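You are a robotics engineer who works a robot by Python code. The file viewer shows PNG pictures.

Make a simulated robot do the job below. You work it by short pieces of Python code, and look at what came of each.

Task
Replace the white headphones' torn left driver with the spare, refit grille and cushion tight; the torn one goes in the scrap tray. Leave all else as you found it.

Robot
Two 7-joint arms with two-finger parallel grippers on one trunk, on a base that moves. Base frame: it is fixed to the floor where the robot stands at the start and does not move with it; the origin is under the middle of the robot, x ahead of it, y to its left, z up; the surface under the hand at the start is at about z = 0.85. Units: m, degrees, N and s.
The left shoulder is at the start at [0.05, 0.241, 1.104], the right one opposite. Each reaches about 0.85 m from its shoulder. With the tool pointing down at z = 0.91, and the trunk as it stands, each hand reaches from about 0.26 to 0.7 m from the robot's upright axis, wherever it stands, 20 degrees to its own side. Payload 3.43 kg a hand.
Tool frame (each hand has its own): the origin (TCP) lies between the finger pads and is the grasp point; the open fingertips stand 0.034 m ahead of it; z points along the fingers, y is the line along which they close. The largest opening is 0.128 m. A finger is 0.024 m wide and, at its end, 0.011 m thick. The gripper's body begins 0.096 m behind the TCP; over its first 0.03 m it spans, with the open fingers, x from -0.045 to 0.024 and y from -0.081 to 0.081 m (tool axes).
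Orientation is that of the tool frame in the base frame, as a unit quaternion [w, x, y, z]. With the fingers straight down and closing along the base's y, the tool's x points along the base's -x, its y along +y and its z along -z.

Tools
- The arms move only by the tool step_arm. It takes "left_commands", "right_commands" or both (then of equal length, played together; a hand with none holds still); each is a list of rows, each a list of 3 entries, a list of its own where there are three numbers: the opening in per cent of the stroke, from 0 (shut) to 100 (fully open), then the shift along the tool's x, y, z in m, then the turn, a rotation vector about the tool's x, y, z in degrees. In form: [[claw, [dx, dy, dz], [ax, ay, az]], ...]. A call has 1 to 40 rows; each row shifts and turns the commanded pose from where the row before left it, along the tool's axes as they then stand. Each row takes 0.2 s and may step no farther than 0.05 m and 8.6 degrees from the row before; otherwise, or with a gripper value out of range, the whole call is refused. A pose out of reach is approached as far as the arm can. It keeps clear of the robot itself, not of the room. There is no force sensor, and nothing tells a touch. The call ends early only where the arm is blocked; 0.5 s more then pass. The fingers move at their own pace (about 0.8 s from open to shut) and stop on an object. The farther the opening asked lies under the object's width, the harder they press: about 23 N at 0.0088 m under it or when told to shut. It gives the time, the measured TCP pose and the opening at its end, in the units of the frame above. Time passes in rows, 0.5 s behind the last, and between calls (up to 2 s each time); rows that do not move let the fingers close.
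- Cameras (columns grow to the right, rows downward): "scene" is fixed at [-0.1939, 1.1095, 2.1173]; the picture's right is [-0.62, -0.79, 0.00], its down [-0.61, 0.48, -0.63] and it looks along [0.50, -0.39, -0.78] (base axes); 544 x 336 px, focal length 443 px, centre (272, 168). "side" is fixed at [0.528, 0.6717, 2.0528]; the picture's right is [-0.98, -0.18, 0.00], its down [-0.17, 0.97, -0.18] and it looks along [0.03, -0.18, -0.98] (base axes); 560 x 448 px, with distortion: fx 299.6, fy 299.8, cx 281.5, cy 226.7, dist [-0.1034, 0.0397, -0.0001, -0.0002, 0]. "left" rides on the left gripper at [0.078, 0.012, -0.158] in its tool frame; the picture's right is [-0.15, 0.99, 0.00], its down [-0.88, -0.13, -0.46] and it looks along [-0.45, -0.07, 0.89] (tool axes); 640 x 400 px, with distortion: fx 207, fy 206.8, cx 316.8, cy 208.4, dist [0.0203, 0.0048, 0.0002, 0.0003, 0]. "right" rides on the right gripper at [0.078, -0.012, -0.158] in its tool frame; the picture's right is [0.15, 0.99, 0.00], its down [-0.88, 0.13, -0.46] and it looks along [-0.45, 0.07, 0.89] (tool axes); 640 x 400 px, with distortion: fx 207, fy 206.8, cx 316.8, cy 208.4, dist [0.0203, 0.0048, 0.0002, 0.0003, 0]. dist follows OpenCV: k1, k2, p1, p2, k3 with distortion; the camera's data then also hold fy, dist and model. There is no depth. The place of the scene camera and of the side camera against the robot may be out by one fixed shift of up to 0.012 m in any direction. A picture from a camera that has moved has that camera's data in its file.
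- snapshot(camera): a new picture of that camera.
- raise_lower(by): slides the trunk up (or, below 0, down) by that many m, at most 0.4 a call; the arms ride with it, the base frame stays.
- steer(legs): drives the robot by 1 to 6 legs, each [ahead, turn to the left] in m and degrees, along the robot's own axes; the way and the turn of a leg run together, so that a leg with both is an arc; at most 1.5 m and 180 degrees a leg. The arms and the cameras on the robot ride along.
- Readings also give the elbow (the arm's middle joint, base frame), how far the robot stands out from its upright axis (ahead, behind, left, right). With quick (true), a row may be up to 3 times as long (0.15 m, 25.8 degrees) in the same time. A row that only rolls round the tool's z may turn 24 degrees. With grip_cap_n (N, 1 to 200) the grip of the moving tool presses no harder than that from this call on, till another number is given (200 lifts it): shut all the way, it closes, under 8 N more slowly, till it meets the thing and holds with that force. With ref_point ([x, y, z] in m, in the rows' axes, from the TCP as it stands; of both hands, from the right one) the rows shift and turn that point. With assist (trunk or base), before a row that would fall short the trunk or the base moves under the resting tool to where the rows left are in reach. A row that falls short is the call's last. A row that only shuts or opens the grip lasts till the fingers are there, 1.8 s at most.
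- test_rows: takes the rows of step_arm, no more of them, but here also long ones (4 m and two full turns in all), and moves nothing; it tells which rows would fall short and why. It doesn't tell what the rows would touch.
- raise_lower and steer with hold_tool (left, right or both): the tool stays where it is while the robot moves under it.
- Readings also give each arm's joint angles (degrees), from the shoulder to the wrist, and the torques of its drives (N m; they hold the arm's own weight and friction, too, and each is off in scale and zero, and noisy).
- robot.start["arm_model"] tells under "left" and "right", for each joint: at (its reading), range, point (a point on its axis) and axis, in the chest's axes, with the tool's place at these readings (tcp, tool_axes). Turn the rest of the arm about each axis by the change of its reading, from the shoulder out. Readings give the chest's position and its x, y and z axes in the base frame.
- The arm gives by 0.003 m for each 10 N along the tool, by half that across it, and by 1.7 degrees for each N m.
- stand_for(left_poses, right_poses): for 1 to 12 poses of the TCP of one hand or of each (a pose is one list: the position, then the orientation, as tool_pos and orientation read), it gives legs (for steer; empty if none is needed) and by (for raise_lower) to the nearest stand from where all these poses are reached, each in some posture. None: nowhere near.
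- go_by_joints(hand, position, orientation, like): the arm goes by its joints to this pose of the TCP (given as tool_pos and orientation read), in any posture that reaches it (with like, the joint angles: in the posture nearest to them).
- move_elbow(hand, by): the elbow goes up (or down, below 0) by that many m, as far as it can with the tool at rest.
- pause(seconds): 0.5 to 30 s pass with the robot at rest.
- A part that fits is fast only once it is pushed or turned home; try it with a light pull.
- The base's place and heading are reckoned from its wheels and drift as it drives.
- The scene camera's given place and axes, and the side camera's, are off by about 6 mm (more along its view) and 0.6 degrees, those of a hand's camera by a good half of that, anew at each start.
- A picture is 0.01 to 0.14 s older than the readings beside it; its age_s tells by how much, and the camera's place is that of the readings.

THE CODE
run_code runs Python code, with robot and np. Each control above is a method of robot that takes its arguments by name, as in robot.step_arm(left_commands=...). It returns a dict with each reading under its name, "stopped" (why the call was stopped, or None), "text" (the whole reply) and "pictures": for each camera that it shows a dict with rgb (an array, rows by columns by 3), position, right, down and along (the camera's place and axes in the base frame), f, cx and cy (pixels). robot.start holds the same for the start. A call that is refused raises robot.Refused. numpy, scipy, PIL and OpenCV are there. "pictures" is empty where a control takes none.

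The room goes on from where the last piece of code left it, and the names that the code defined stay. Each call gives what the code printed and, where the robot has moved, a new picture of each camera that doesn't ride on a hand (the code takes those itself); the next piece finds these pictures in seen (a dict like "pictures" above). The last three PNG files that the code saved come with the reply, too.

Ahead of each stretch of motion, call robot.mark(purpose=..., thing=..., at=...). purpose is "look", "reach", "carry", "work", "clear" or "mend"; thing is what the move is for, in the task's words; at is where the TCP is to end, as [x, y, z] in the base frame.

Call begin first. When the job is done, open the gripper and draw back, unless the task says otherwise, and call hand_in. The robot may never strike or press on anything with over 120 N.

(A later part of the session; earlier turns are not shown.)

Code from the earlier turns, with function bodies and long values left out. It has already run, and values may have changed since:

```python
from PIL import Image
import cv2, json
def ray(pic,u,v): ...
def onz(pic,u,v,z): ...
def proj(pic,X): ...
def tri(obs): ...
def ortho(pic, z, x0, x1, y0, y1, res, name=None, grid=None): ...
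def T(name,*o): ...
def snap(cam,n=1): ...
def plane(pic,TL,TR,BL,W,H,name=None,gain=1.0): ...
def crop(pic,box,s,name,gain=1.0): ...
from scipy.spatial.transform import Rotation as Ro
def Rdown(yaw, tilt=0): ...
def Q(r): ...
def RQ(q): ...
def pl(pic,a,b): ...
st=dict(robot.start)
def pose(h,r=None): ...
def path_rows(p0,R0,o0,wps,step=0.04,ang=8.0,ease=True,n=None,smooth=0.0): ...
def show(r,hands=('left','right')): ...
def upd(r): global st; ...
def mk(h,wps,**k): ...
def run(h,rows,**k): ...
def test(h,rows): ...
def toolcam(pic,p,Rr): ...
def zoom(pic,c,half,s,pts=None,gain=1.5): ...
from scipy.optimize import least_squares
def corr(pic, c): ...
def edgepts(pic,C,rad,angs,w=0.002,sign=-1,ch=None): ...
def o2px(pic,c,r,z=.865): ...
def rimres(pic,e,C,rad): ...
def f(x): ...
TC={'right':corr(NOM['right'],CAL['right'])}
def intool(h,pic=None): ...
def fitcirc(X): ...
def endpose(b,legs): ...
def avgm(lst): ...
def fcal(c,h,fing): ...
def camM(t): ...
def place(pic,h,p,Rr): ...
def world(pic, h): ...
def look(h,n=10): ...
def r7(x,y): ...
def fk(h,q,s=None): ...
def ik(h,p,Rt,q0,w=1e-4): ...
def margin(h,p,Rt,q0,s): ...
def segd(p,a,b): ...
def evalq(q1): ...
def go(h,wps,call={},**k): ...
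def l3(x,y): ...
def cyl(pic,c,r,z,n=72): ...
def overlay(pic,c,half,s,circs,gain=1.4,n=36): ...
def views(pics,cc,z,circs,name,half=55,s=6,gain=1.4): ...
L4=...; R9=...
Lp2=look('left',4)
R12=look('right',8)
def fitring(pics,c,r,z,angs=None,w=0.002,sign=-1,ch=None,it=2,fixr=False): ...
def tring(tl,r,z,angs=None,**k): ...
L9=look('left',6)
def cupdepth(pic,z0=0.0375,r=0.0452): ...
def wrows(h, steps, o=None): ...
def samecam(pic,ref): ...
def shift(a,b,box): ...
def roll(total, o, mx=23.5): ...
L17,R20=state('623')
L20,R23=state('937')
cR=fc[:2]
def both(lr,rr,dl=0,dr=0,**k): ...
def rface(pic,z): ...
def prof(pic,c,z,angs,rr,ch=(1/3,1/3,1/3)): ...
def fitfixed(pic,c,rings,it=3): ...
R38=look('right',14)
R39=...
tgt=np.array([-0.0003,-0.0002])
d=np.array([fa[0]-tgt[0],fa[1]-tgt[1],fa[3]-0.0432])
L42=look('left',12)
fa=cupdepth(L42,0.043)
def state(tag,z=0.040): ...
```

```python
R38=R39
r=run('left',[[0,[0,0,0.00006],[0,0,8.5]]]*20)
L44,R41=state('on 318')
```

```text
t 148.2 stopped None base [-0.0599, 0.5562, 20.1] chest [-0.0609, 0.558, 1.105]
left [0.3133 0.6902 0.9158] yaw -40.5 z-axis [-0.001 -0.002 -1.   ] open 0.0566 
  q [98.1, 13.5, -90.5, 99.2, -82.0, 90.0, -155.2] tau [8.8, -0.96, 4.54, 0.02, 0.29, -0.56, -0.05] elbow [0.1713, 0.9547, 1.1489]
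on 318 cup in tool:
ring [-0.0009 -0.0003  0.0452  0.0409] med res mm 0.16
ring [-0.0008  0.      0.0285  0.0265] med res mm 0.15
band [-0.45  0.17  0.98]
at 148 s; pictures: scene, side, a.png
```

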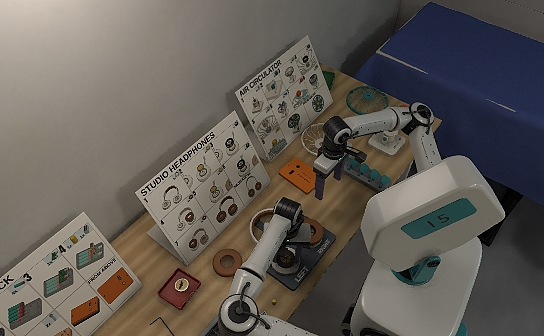

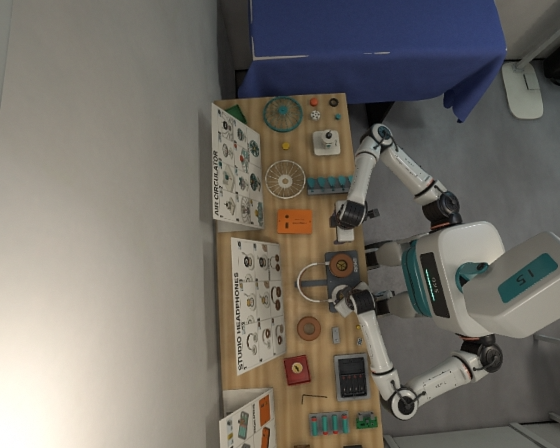

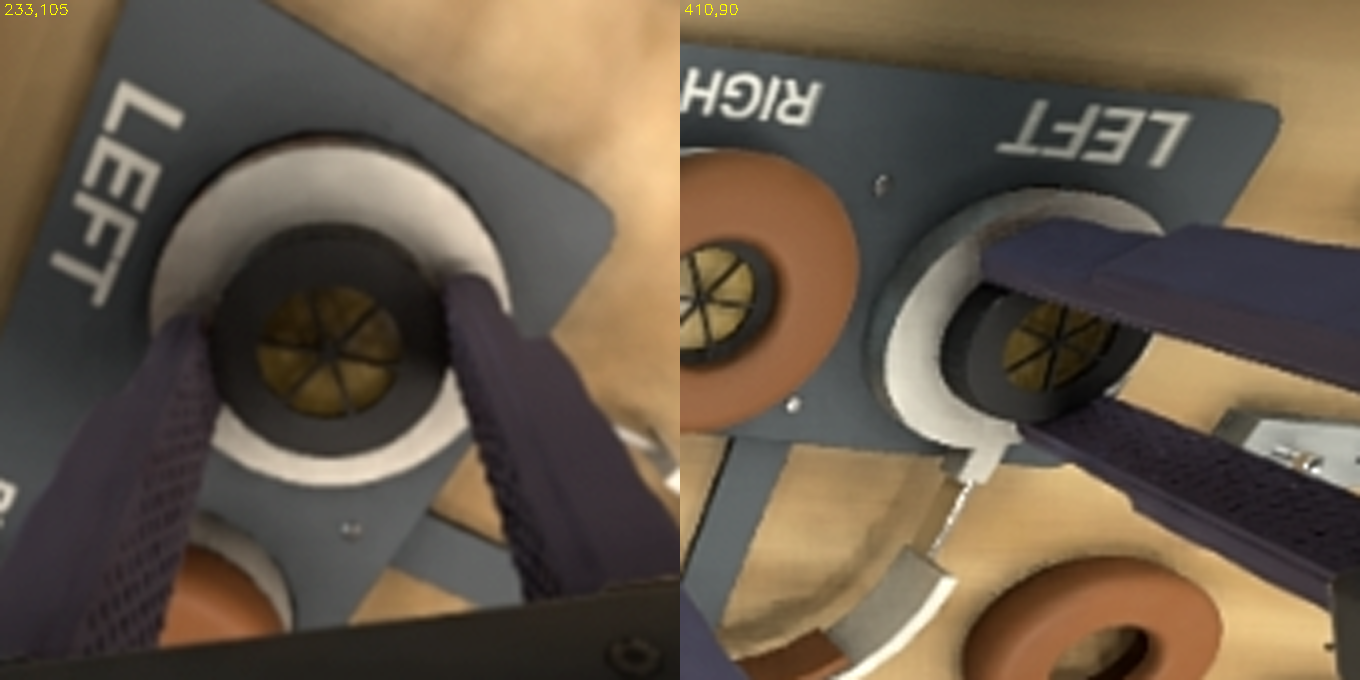

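```python
r=run('left',[[0,[0,0,-0.0013],[0,0,0]],[56,[0,0,0],[0,0,0]]]+roll(316,56))
L45,R42=state('rewound')
```

```text
t 152.4 stopped None base [-0.0599, 0.5562, 20.1] chest [-0.0614, 0.5565, 1.1033]
left [0.3121 0.6881 0.9152] yaw -84.5 z-axis [-0.001  0.001 -1.   ] open 0.0714 
  q [120.7, 8.0, -115.0, 98.9, -60.8, 68.2, 153.6] tau [9.73, 1.52, 4.5, -2.16, -0.09, -0.07, 0.06] elbow [0.1468, 0.9204, 1.255]
rewound cup in tool:
ring [0.0007 0.0001 0.0452 0.0405] med res mm 0.14
ring [ 0.0008 -0.0001  0.0288  0.0265] med res mm 0.16
band [-0.58  0.19  0.98]
at 152 s; pictures: scene, side, a.png
```

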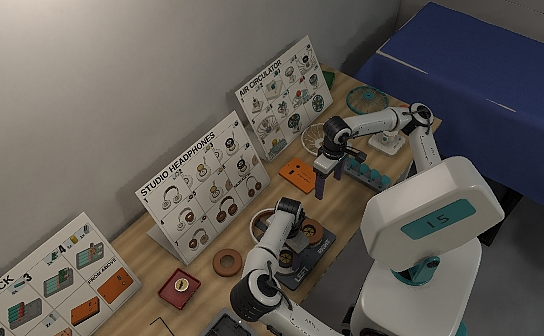

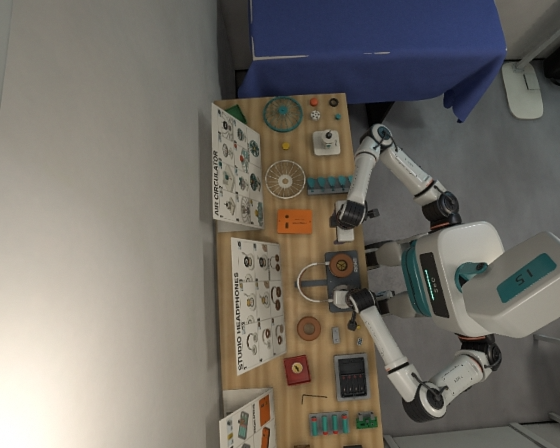

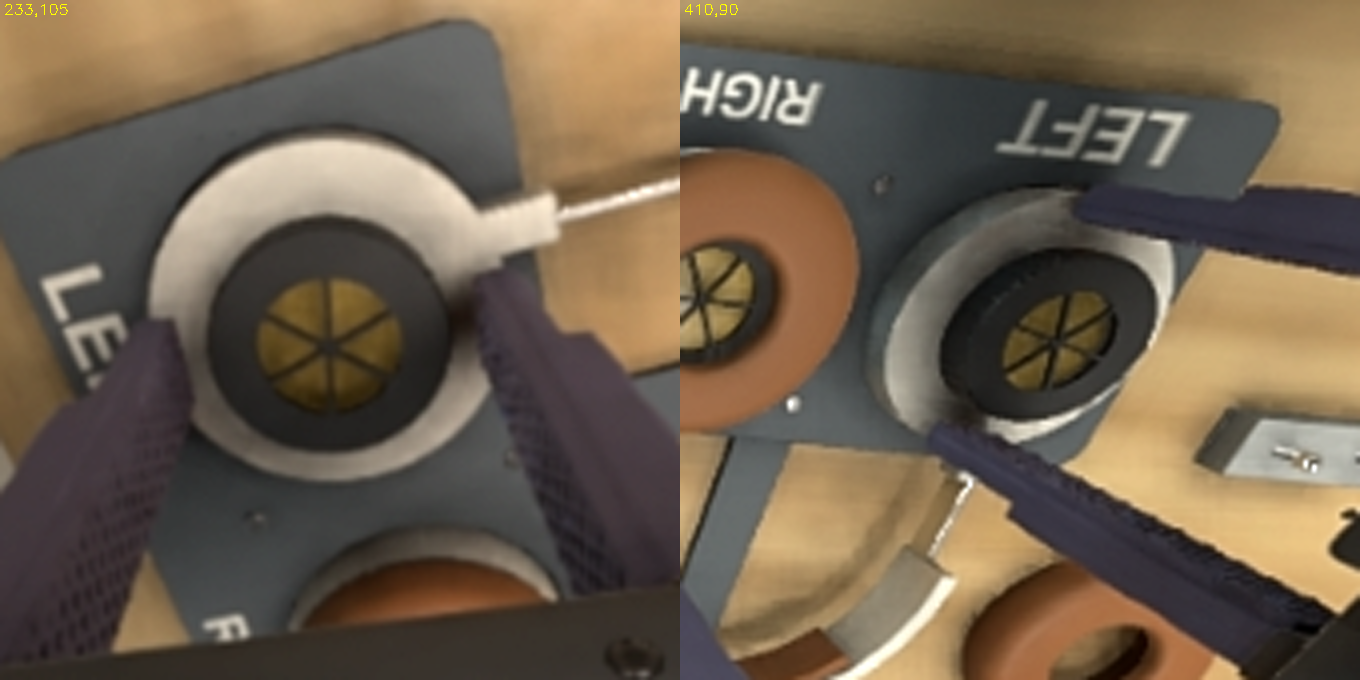

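```python
r=run('left',[[56,[0.0009,0.0001,0],[0,0,0]],[0,[0,0,0],[0,0,0]],[0,[0,0,0.0015],[0,0,5]]]+roll(-311,0,16))
L46,R43=state('on 634')
```

```text
t 158.2 stopped None base [-0.0599, 0.5562, 20.1] chest [-0.0594, 0.5566, 1.1026]
left [0.3142 0.6901 0.9152] yaw -40.2 z-axis [-0.002  0.001 -1.   ] open 0.0567 
  q [98.6, 13.3, -90.7, 98.9, -81.5, 90.1, -155.1] tau [10.32, -0.29, 5.16, -0.68, 0.02, 0.21, 0.03] elbow [0.1738, 0.9527, 1.1484]
on 634 cup in tool:
ring [-0.0006 -0.0002  0.0452  0.0393] med res mm 0.18
ring [-0.0013  0.      0.0281  0.0265] med res mm 0.15
band [-0.78  0.03  0.98]
at 158 s; pictures: scene, side, a.png
```

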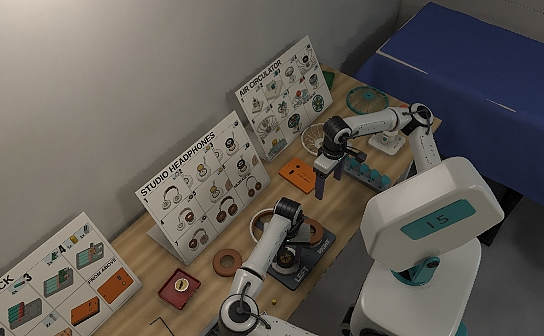

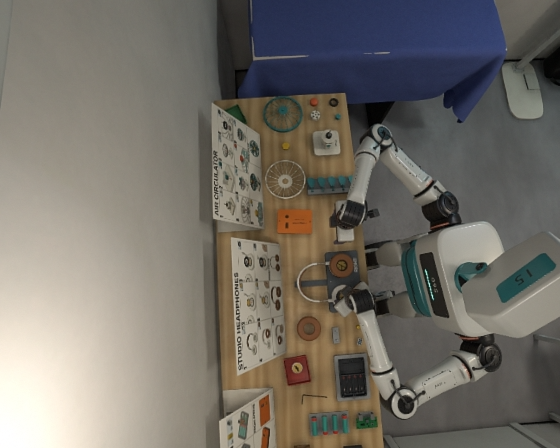

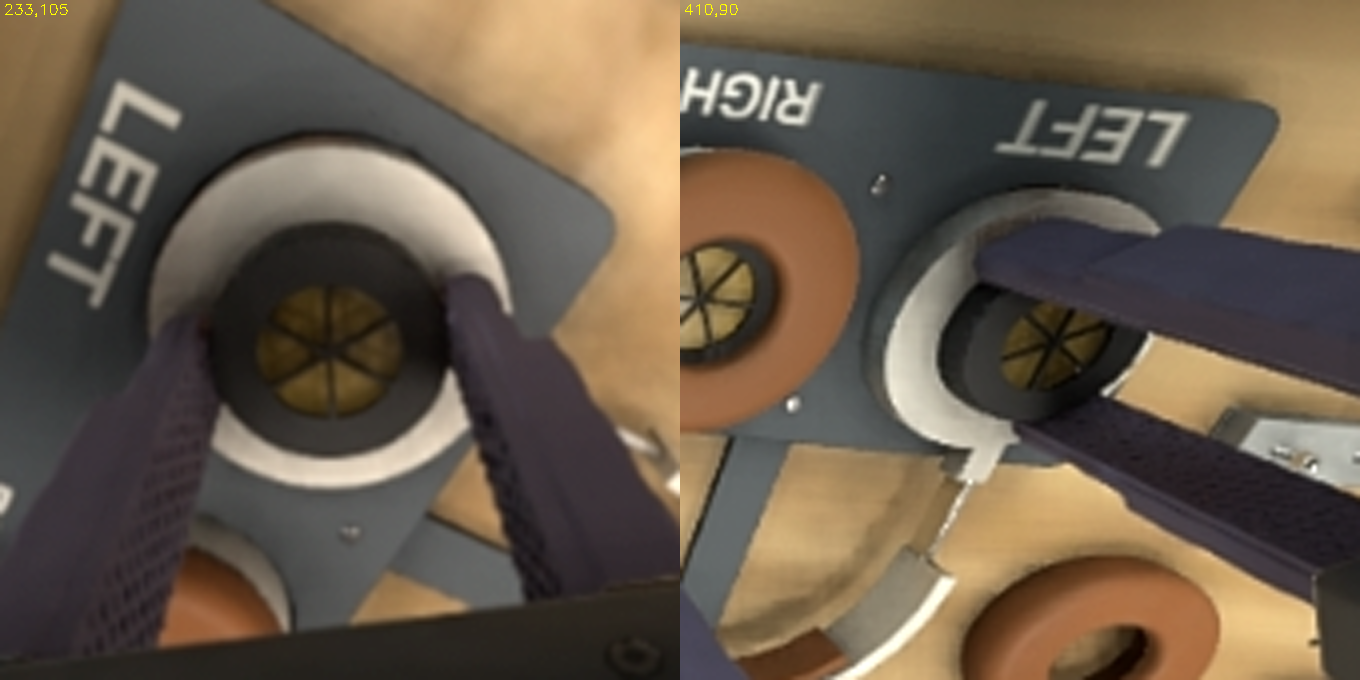

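```python
r=run('left',[[56,[0,0,0],[0,0,0]]]+roll(316,56))
L47,R44=state('rewound')
r=run('left',[[0,[0,0,0],[0,0,0]],[0,[0,0,0.0014],[0,0,5]]]+roll(-311,0,16))
L48,R45=state('on 950')
Image.fromarray(np.hstack([zoom(p,(318,190),55,6,gain=1.6) for p in (L47,L48)])).save('b.png')
```

```text
t 162.2 stopped None base [-0.0599, 0.5562, 20.1] chest [-0.0594, 0.5565, 1.1029]
left [0.3137 0.69   0.9126] yaw -84.6 z-axis [ 0.004 -0.001 -1.   ] open 0.0718 
  q [120.4, 8.6, -114.8, 99.3, -61.4, 68.1, 153.7] tau [9.81, 1.03, 4.42, -2.54, 0.06, 0.03, -0.02] elbow [0.1495, 0.9213, 1.25]
rewound cup in tool:
ring [-0.0007 -0.0004  0.0452  0.0388] med res mm 0.13
ring [-0.0009 -0.0004  0.0289  0.0265] med res mm 0.15
band [-0.63  0.13  0.98]
t 167.7 stopped None base [-0.0599, 0.5562, 20.1] chest [-0.0609, 0.5565, 1.101]
left [0.3131 0.6912 0.9121] yaw -40.6 z-axis [ 0.  0. -1.] open 0.0569 
  q [98.0, 13.5, -90.2, 99.0, -82.1, 90.5, -155.1] tau [9.81, -0.32, 4.83, -0.75, -0.08, -0.01, 0.01] elbow [0.1686, 0.9574, 1.1454]
on 950 cup in tool:
ring [-0.0007 -0.0002  0.0452  0.0379] med res mm 0.15
ring [-0.0009 -0.0003  0.029   0.0265] med res mm 0.18
band [-0.7   0.26  0.98]
at 168 s; pictures: scene, side, a.png, b.png
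```

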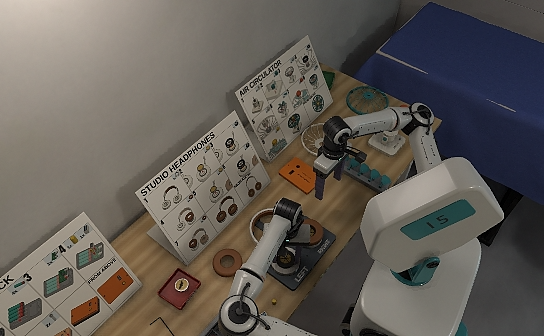

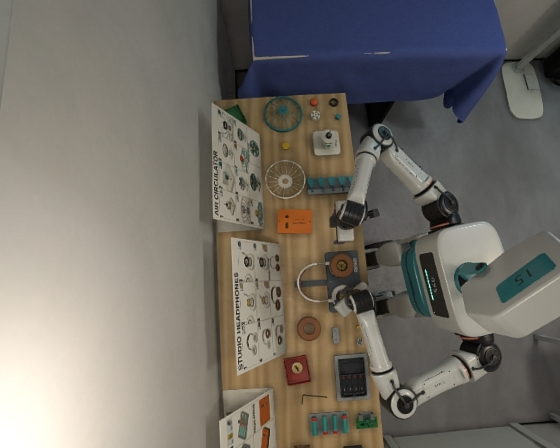

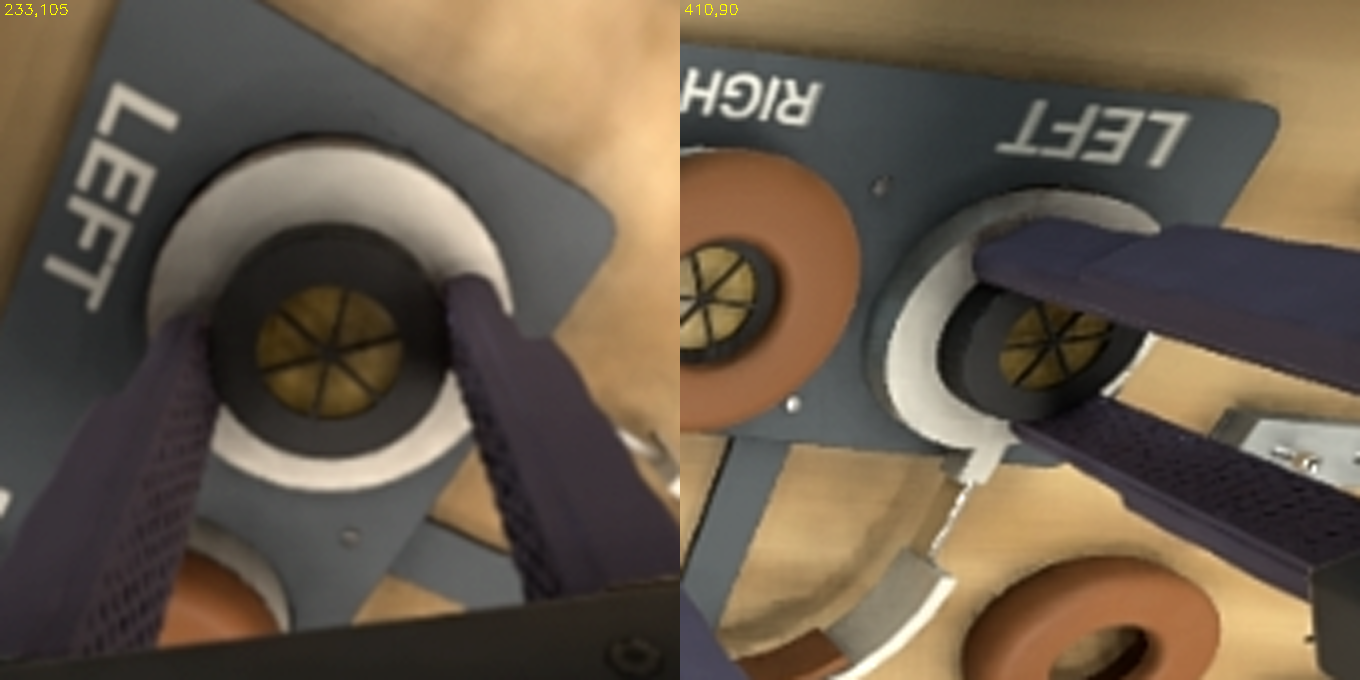

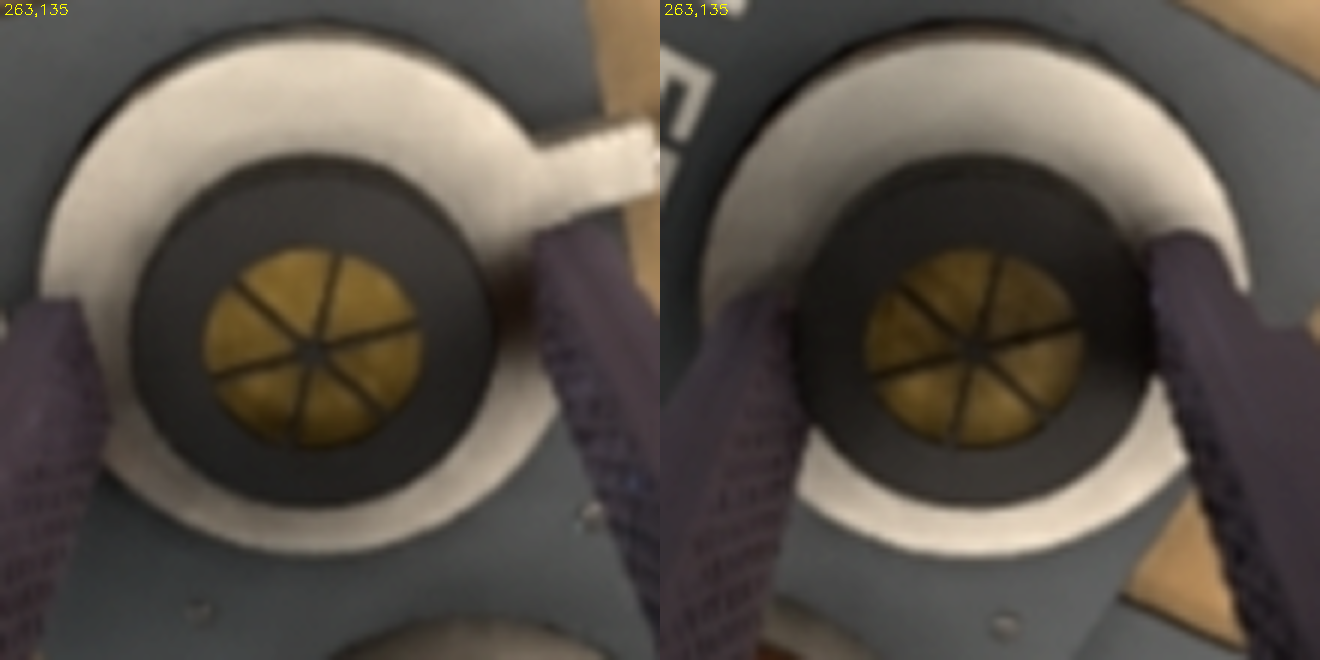

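```python
def spoke(pic):
    tl=intool('left',pic);g=pic['rgb'][...,0].astype(np.float32)
    c=fitring([tl],[-0.0005,0],0.0166,0.0265,ch=[1,0,-0.5],it=2)[:2] if False else np.array([-0.0007,-0.0002])
    a=np.radians(np.arange(0,360,1.));v=0
    for rr_ in np.arange(0.007,0.015,0.001):
        uv=proj(tl,np.c_[c[0]+rr_*np.cos(a),c[1]+rr_*np.sin(a),np.full(360,0.0265)]).astype(np.float32);v=v+cv2.remap(g,uv[None,:,0],uv[None,:,1],cv2.INTER_CUBIC)[0]
    return (np.degrees(np.angle(-(v*np.exp(6j*a)).sum()))/6)%60
print(spoke(L47),spoke(L48),'orig',spoke(L9))
r=run('left',[[56,[0,0,0],[0,0,0]]]+roll(285,56))
L49=look('left',6);s0=spoke(L49);cupdepth(L49,0.038);print('spoke',s0)
r=run('left',[[0,[0,0,0],[0,0,0]],[0,[0,0,0.0012],[0,0,5]]]+roll(-70,0,14),grip_cap_n=14)
tot=75
while True:
    a=look('left',4);s=spoke(a);sl=(s-s0+30)%60-30;t7=st['left_joint torques'][6];print('turned',tot,'slip',round(sl,1),'tau7',t7)
    if abs(sl)>2.5 or abs(t7)>0.2 or tot>=275: break
    r=run('left',roll(-34,0,12));tot+=34
L50,R46=state('tight?')
```

```text
22.20242408629666 22.40916425696453 orig 39.85158829338704
t 171.5 stopped None base [-0.0599, 0.5562, 20.1] chest [-0.0599, 0.5569, 1.1032]
left [0.3117 0.6898 0.9121] yaw -115.1 z-axis [-0.001 -0.003 -1.   ] open 0.0719 
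  q [116.2, 10.2, -110.6, 99.3, -65.7, 71.8, 125.1] tau [9.86, 0.48, 4.56, -1.96, 0.03, -0.05, 0.02] elbow [0.1518, 0.9328, 1.2317]
ring [-0.0001 -0.0004  0.0452  0.0378] med res mm 0.15
spoke 7.110772387484027
t 174.1 stopped None base [-0.0599, 0.5562, 20.1] chest [-0.06, 0.5569, 1.1032]
left [0.3125 0.6907 0.9119] yaw 169.7 z-axis [-0.002  0.    -1.   ] open 0.057 
  q [108.8, 12.3, -102.5, 99.1, -72.8, 79.3, 52.5] tau [8.89, 0.48, 4.76, -1.37, -0.01, -0.16, -0.03] elbow [0.1616, 0.9445, 1.1967]
turned 75 slip 0.5 tau7 -0.03
t 175.2 stopped None base [-0.0599, 0.5562, 20.1] chest [-0.0586, 0.5575, 1.1048]
left [0.3125 0.6907 0.9118] yaw 135.6 z-axis [-0.002  0.001 -1.   ] open 0.057 
  q [106.6, 12.6, -100.3, 99.1, -74.8, 81.4, 19.1] tau [9.0, 0.57, 4.69, -1.31, -0.1, 0.06, -0.11] elbow [0.1653, 0.946, 1.1887]
turned 109 slip 1.1 tau7 -0.11
t 176.6 stopped None base [-0.0599, 0.5562, 20.1] chest [-0.0583, 0.5577, 1.1048]
left [0.3122 0.691  0.9105] yaw 102.2 z-axis [ 0. -0. -1.] open 0.0574 
  q [104.0, 13.1, -97.5, 99.3, -77.2, 83.7, -13.6] tau [9.94, -0.98, 5.4, -0.33, 0.47, -0.36, -0.24] elbow [0.163, 0.9535, 1.1775]
turned 143 slip -12.5 tau7 -0.24
tight? cup in tool:
ring [-0.0012 -0.      0.0452  0.0368] med res mm 0.14
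ring [-0.0016 -0.0001  0.0291  0.0265] med res mm 0.18
band [-0.62  0.1   0.98]
at 177 s; pictures: scene, side, a.png
```

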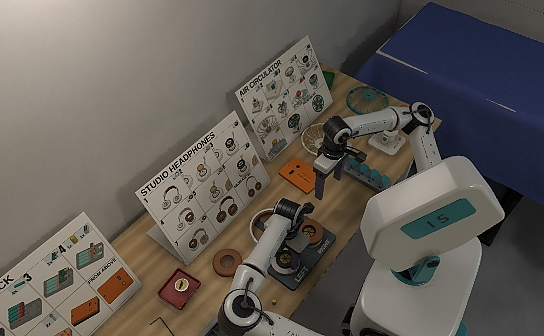

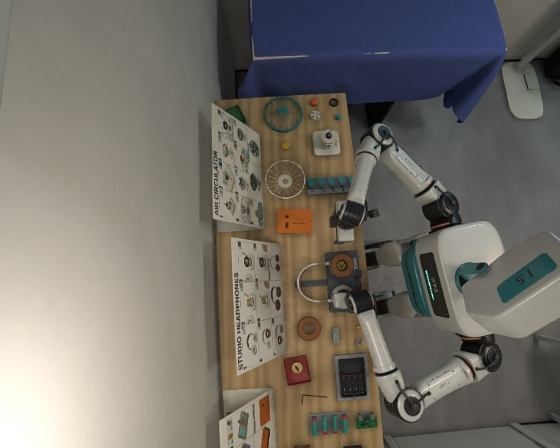

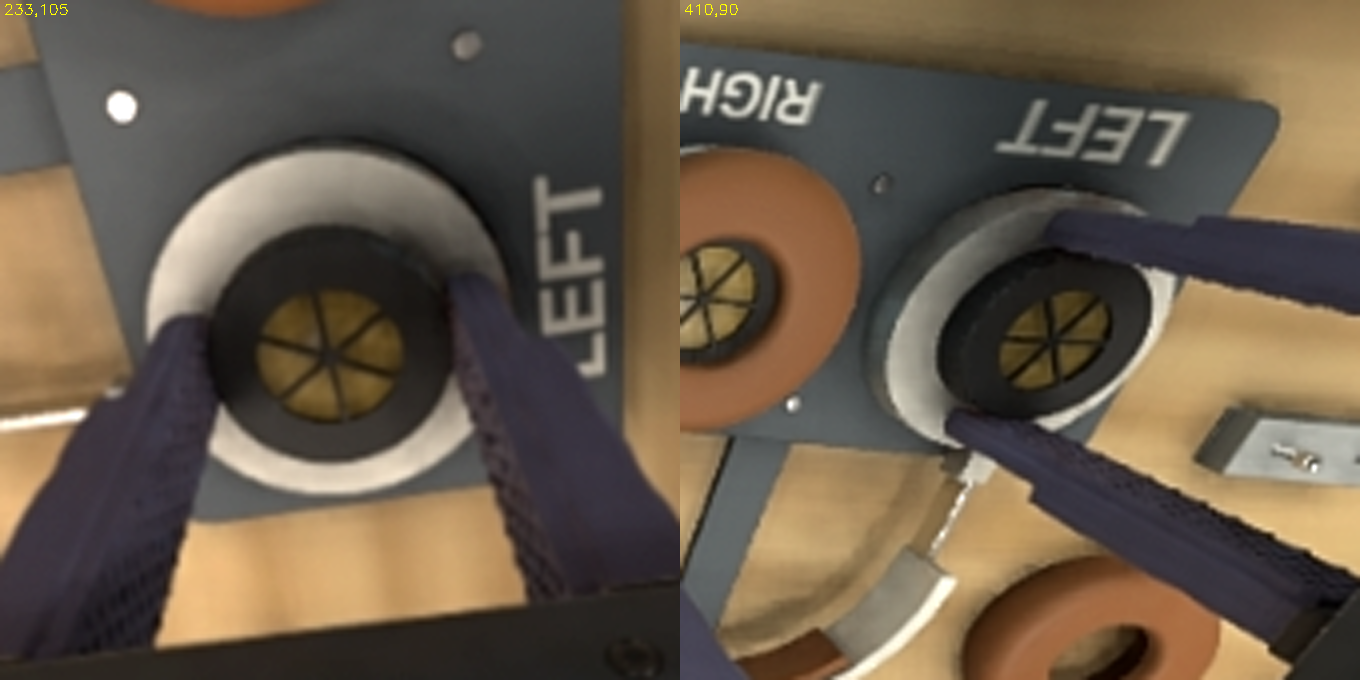

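```python
def wspoke(pic):
    m=pic['tR'].as_matrix();return (np.degrees(np.arctan2(m[1,0],m[0,0]))-spoke(pic))%60
w0=wspoke(L50)
r=run('left',[[0,[0,0,0],[0,0,0]],[0,[0,0,0],[0,0,4]],[0,[0,0,0],[0,0,5]],[0,[0,0,0],[0,0,5]],[0,[0,0,0],[0,0,3]]],grip_cap_n=200)
L51,R47=state('snug');print('grille angle before/after',w0,wspoke(L51),'orig',wspoke(L9))
```

```text
t 177.9 stopped None base [-0.0599, 0.5562, 20.1] chest [-0.0583, 0.5575, 1.1048]
left [0.3117 0.6909 0.9118] yaw 85.8 z-axis [ 0.001 -0.001 -1.   ] open 0.0578 
  q [103.0, 13.2, -96.4, 99.4, -78.2, 84.6, -29.4] tau [9.46, -0.78, 5.84, -0.24, 0.27, 0.09, -0.63] elbow [0.1631, 0.9519, 1.168]
snug cup in tool:
ring [-0.0018  0.0001  0.0452  0.0363] med res mm 0.21
ring [-0.0021 -0.0002  0.0295  0.0265] med res mm 0.12
band [-0.5   0.31  0.98]
grille angle before/after 47.60012663410262 46.86193869898864 orig 42.07652036548507
at 178 s; pictures: scene, side, a.png
```

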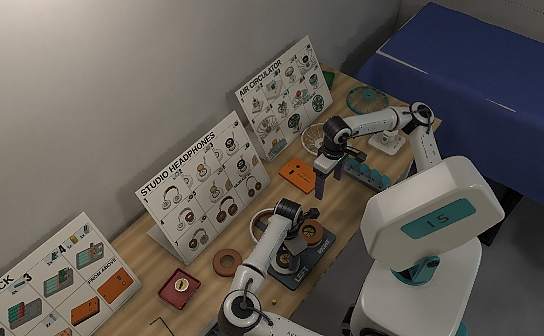

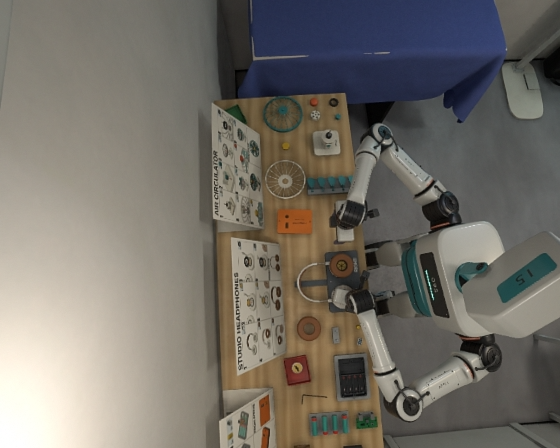

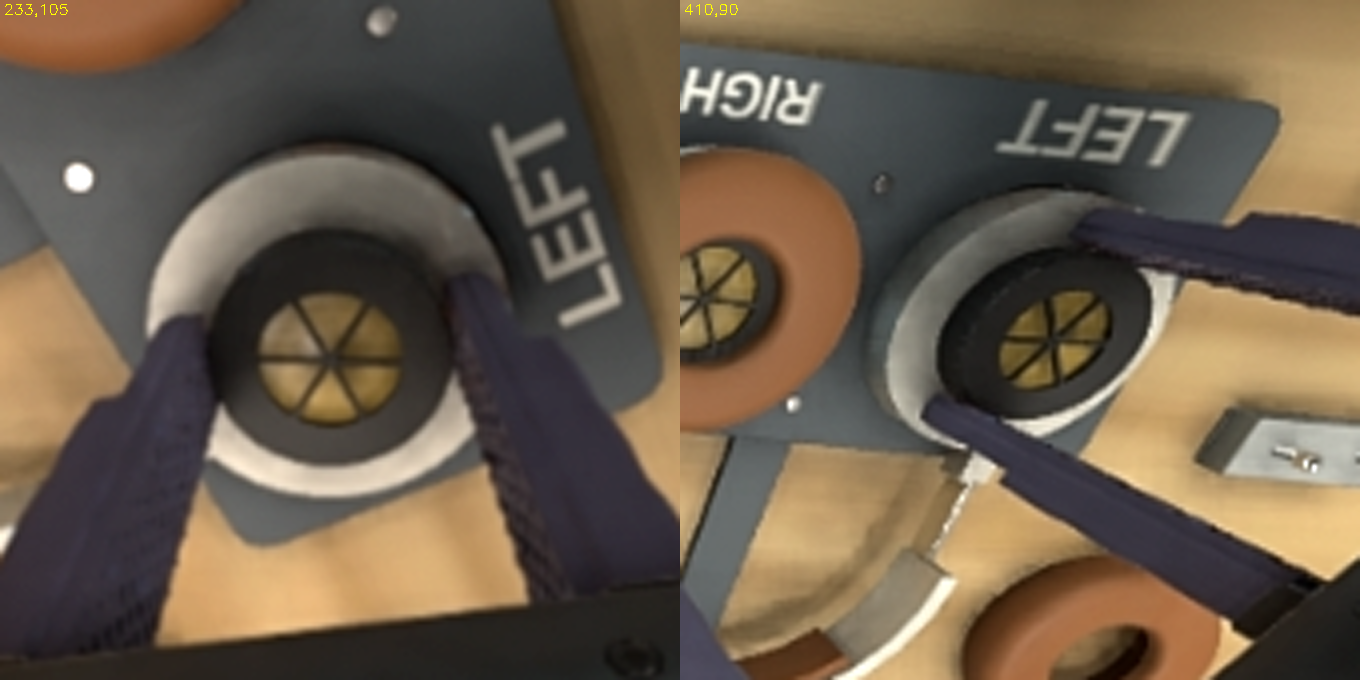

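```python
robot.mark(purpose='clear',thing='left grille',at=[0.313,0.6905,0.945])
r=run('left',[[57,[0,0,0],[0,0,0]]])
robot.mark(purpose='reach',thing='left cushion',at=[0.4253,0.8316,0.8865])
p,Rr=pose('left');PC2=np.array([0.4253,0.8316])
r=go('left',[([p[0],p[1],0.945],Rdown(82),66),([*PC2,0.94],Rdown(59),85),([*PC2,0.905],Rdown(59),85),([*PC2,0.8868],Rdown(59),85)],step=0.024,smooth=0.6)
L52=look('left',8);R48=look('right',14)
for pic in (L4,Lp2,L52): fitring([intool('left',pic)],[0,0],0.046,0.029,ch=[1,-1.3,0],angs=[np.r_[np.arange(-50,51,4),np.arange(130,231,4)]],w=0.003,it=3)
for pic in (R11_:=R12,):pass
fc=fitring([R48],cR,0.0452,0.874,angs=[np.arange(150,360,4)],it=3)
fitring([R48],fc[:2],0.0165,0.885,ch=[1,0,-0.7],it=3)
Image.fromarray(np.hstack([zoom(L52,(318,190),85,4,gain=1.4),zoom(R48,(495,175),85,4,gain=1.3)])).save('a.png')
```

```text
t 178.6 stopped None base [-0.0599, 0.5562, 20.1] chest [-0.0585, 0.5575, 1.1048]
left [0.3115 0.6906 0.9117] yaw 84.3 z-axis [ 0.001  0.001 -1.   ] open 0.0724 
  q [102.9, 13.2, -96.3, 99.4, -78.2, 84.7, -30.9] tau [9.55, 0.54, 5.53, -1.04, -0.07, 0.0, -0.04] elbow [0.1662, 0.9542, 1.1677]
t 182.0 stopped None base [-0.0599, 0.5562, 20.1] chest [-0.0601, 0.5571, 1.1024]
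left [0.4273 0.8306 0.8859] yaw 59.1 z-axis [ 0.    -0.004 -1.   ] open 0.1086 
  q [96.2, 17.2, -96.9, 69.6, -82.5, 87.3, -89.3] tau [12.32, -0.48, 4.89, -1.04, 0.06, 0.12, -0.01] elbow [0.1572, 0.9719, 1.1314]
ring [-0.0029 -0.0004  0.0487  0.029 ] med res mm 0.47
ring [-0.002  -0.0002  0.0481  0.029 ] med res mm 0.29
ring [-0.0031  0.      0.0487  0.029 ] med res mm 0.23
ring [0.3148 0.69   0.0447 0.874 ] med res mm 0.12
ring [0.3148 0.6902 0.0158 0.885 ] med res mm 0.44
at 182 s; pictures: scene, side, a.png
```

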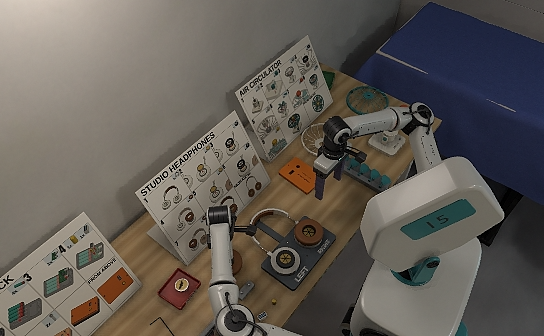

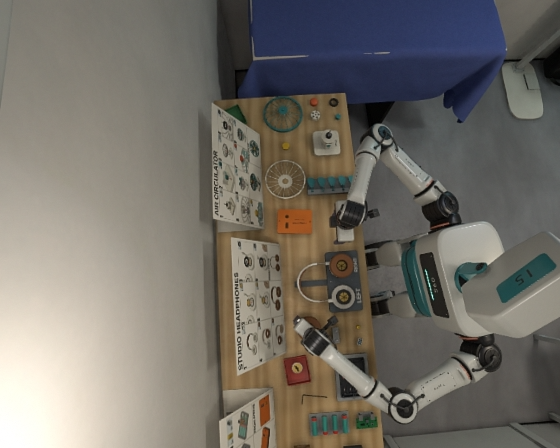

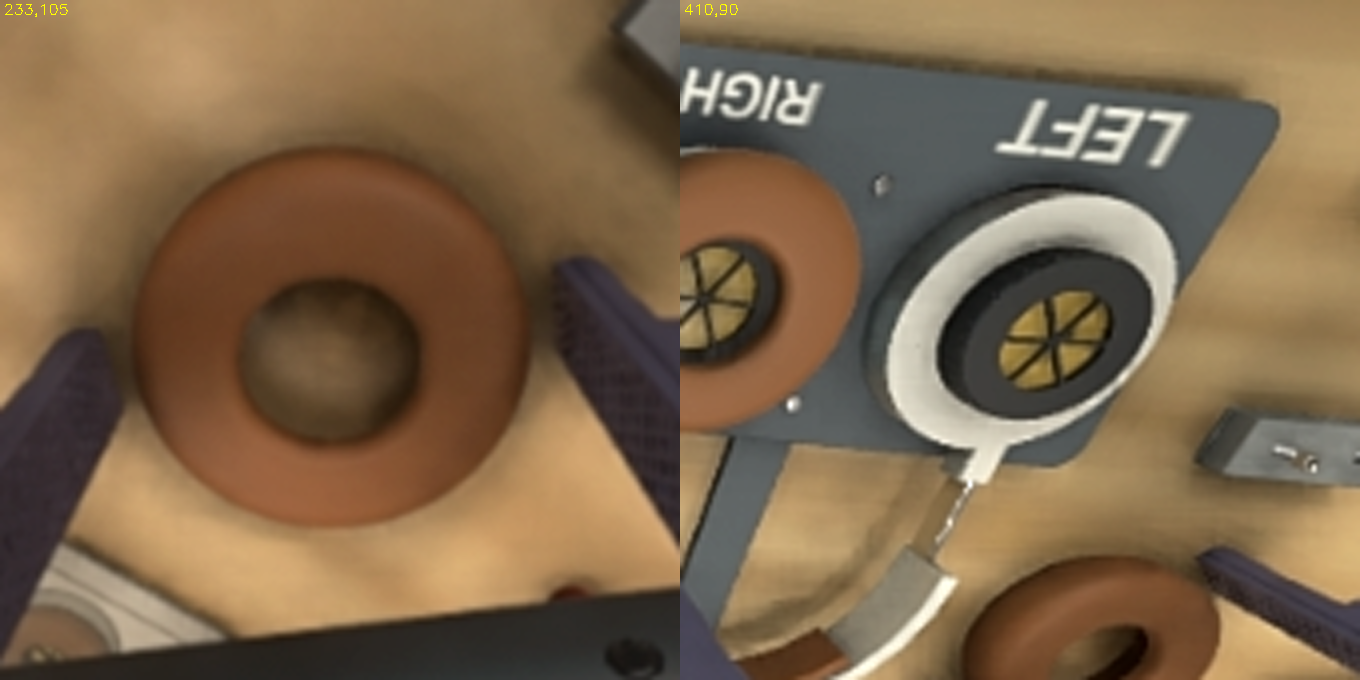

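```python
r=run('left',[[0,[0,0,0],[0,0,0]]])
if 0.088<st['left_opening']<0.096:
    robot.mark(purpose='carry',thing='left cushion',at=[0.3135,0.691,0.9125])
    p,Rr=pose('left')
    r=go('left',[([p[0],p[1],0.945],Rdown(59),0),([0.3132,0.6905,0.95],Rdown(59),0),([0.3132,0.6905,0.929],Rdown(59),0)],step=0.026,smooth=0.6)
    L53=look('left',12);R49=look('right',6)
    fitring([intool('left',L53)],[0,0],0.046,0.029,ch=[1,-1.3,0],angs=[np.r_[np.arange(-50,51,4),np.arange(130,231,4)]],w=0.003,it=3)
    Image.fromarray(np.hstack([zoom(L4,(318,180),85,4,gain=1.6),zoom(L53,(318,180),85,4,gain=1.6)])).save('a.png')
    Image.fromarray(zoom(L53,(316,190),26,16,gain=2.2)).save('b.png')
```

```text
t 183.4 stopped None base [-0.0599, 0.5562, 20.1] chest [-0.0602, 0.5572, 1.1024]
left [0.4272 0.8307 0.8858] yaw 59.1 z-axis [ 0.    -0.004 -1.   ] open 0.0921 
  q [96.2, 17.2, -96.9, 69.6, -82.5, 87.3, -89.3] tau [12.33, -0.43, 5.17, -0.78, 0.03, 0.02, -0.01] elbow [0.1572, 0.9719, 1.1314]
t 186.2 stopped None base [-0.0599, 0.5562, 20.1] chest [-0.0592, 0.5569, 1.1043]
left [0.3129 0.6914 0.9287] yaw 59.1 z-axis [-0.004 -0.    -1.   ] open 0.0921 
  q [103.8, 13.3, -94.2, 98.5, -76.6, 87.3, -56.7] tau [9.75, 0.33, 5.33, -1.15, -0.06, -0.1, 0.03] elbow [0.1668, 0.9541, 1.1755]
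ring [-0.0011  0.0022  0.0472  0.029 ] med res mm 1.10
at 186 s; pictures: scene, side, a.png, b.png
```

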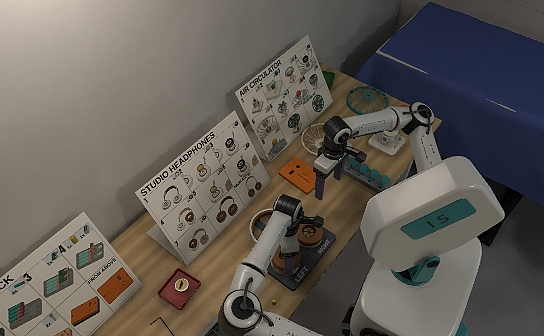

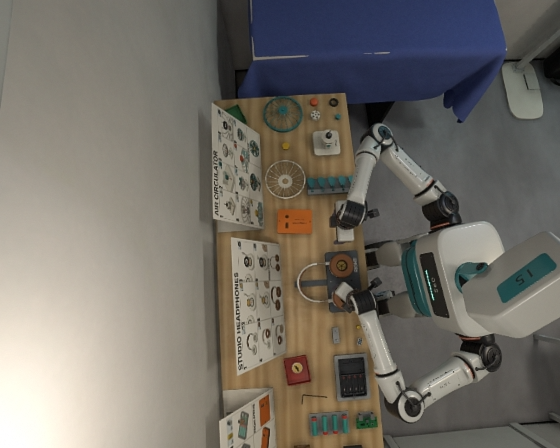

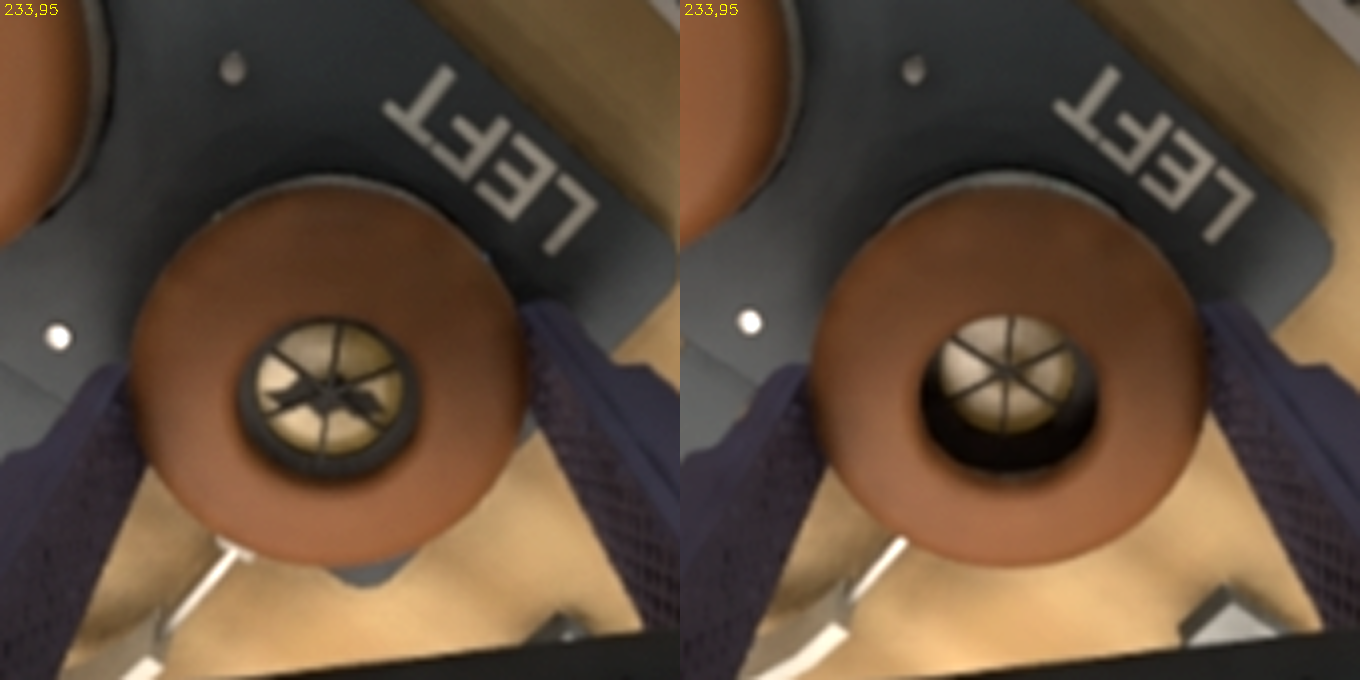

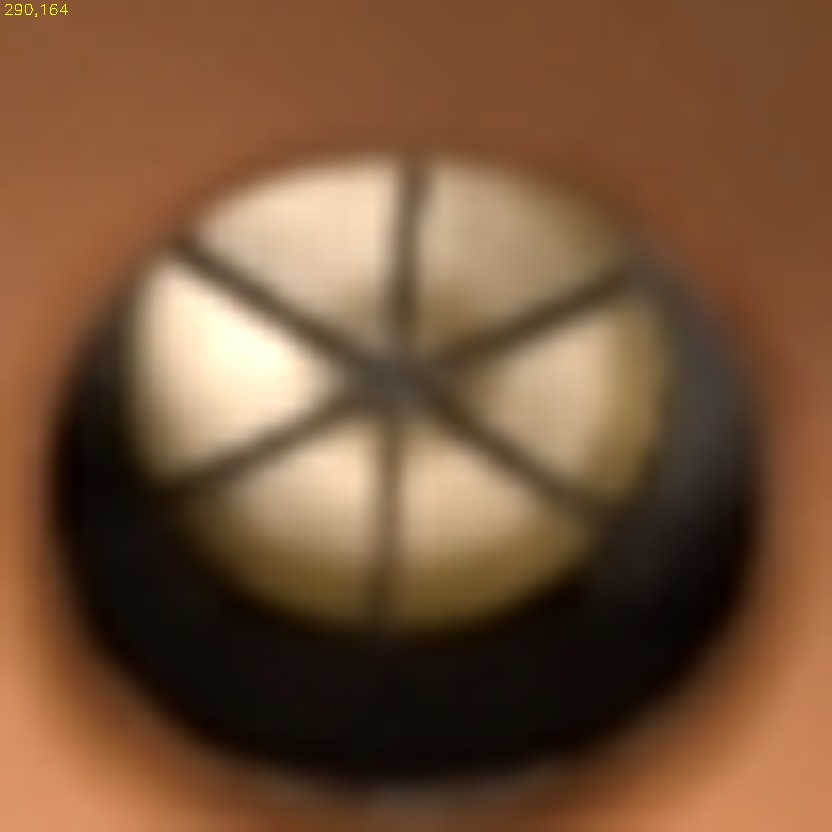

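```python
tl=TC['left'];px=lambda x,y:(233+x/4-.5,95+y/4-.5)
F=[(px(233,68),px(233,70),0.0555),(px(58,336),px(70,322),0.0555),(px(552,254),px(532,241),0.0565),(px(385,103),px(376,102),0.0565),((314.75,192.5),(314.2,187.4),0.0275),(px(596,208),px(573,198),0.0565)]
X=np.array([onz(tl,*a,z) for a,b,z in F])
s=least_squares(lambda t:(proj(tl,Ro.from_rotvec([0,0,t[3]]).apply(X)+t[:3])-np.array([b for a,b,z in F])).ravel(),[0,0,0.016,0],x_scale=0.001)
print(np.round(s.x,4),np.round(s.fun,1));dC=s.x[:3]
print('cushion shift in hand',shift(L4,L53,(292,208,340,232)))
```

```text
[-0.0007 -0.0013  0.0159 -0.0075] [ 0.1  0.   0.3  0.1  0.3  0.2 -0.2 -0.1 -0.5 -0.1  0.1  0. ]
cushion shift in hand [ 0.12 -1.43  0.98]
at 186 s; pictures: none, as the robot has not moved
```

```python
r=run('left',[[0,[-0.0004,-0.0008,0.002],[0,0,0]],[0,[-0.0002,-0.0004,0.004],[0,0,0]],[0,[0,0,0.004],[0,0,0]],[0,[0,0,0.0035],[0,0,0]],[0,[0,0,0.0025],[0,0,0]]])
L54=look('left',10);t54=st['left_joint torques']
robot.mark(purpose='work',thing='left cushion',at=[0.3135,0.691,0.912])
r=run('left',[[0,[0,0,0.002],[0,0,0]],[0,[0,0,0.002],[0,0,0]],[0,[0,0,0.002],[0,0,0]]])
L55=look('left',10);R50=look('right',8)
for p in (L54,L55): print('LEFT text',shift(L4,p,(325,108,388,162)),'screw',shift(L4,p,(240,170,256,188)),'cushion edge',shift(L4,p,(300,228,312,242)))
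Image.fromarray(np.vstack([np.hstack([zoom(p,(318,180),85,4,gain=1.6) for p in (L4,L55)]),np.hstack([zoom(R9,(510,175),85,4,gain=1.3),zoom(R50,(495,175),85,4,gain=1.3)])])).save('a.png')
```

```text
t 187.4 stopped None base [-0.0599, 0.5562, 20.1] chest [-0.0592, 0.557, 1.1044]
left [0.3121 0.6913 0.9133] yaw 59.1 z-axis [-0.004 -0.    -1.   ] open 0.0921 
  q [102.3, 13.1, -95.3, 98.7, -78.2, 86.0, -56.5] tau [9.79, -0.02, 5.16, -0.82, 0.04, -0.3, 0.04] elbow [0.1668, 0.9517, 1.168]
t 188.1 stopped None base [-0.0599, 0.5562, 20.1] chest [-0.0615, 0.5571, 1.1034]
left [0.3135 0.6912 0.9122] yaw 59.1 z-axis [-0.002 -0.001 -1.   ] open 0.0921 
  q [102.1, 13.3, -95.3, 98.9, -78.5, 85.8, -56.6] tau [6.93, -0.95, 2.81, -0.89, -0.27, -0.66, 0.03] elbow [0.1664, 0.9524, 1.1668]
LEFT text [-0.26 -0.11  1.  ] screw [0.12 0.04 1.  ] cushion edge [-0.2   0.24  0.99]
LEFT text [-0.29 -0.33  0.99] screw [-0.34 -0.08  1.  ] cushion edge [0.08 0.33 0.99]
at 188 s; pictures: scene, side, a.png
```

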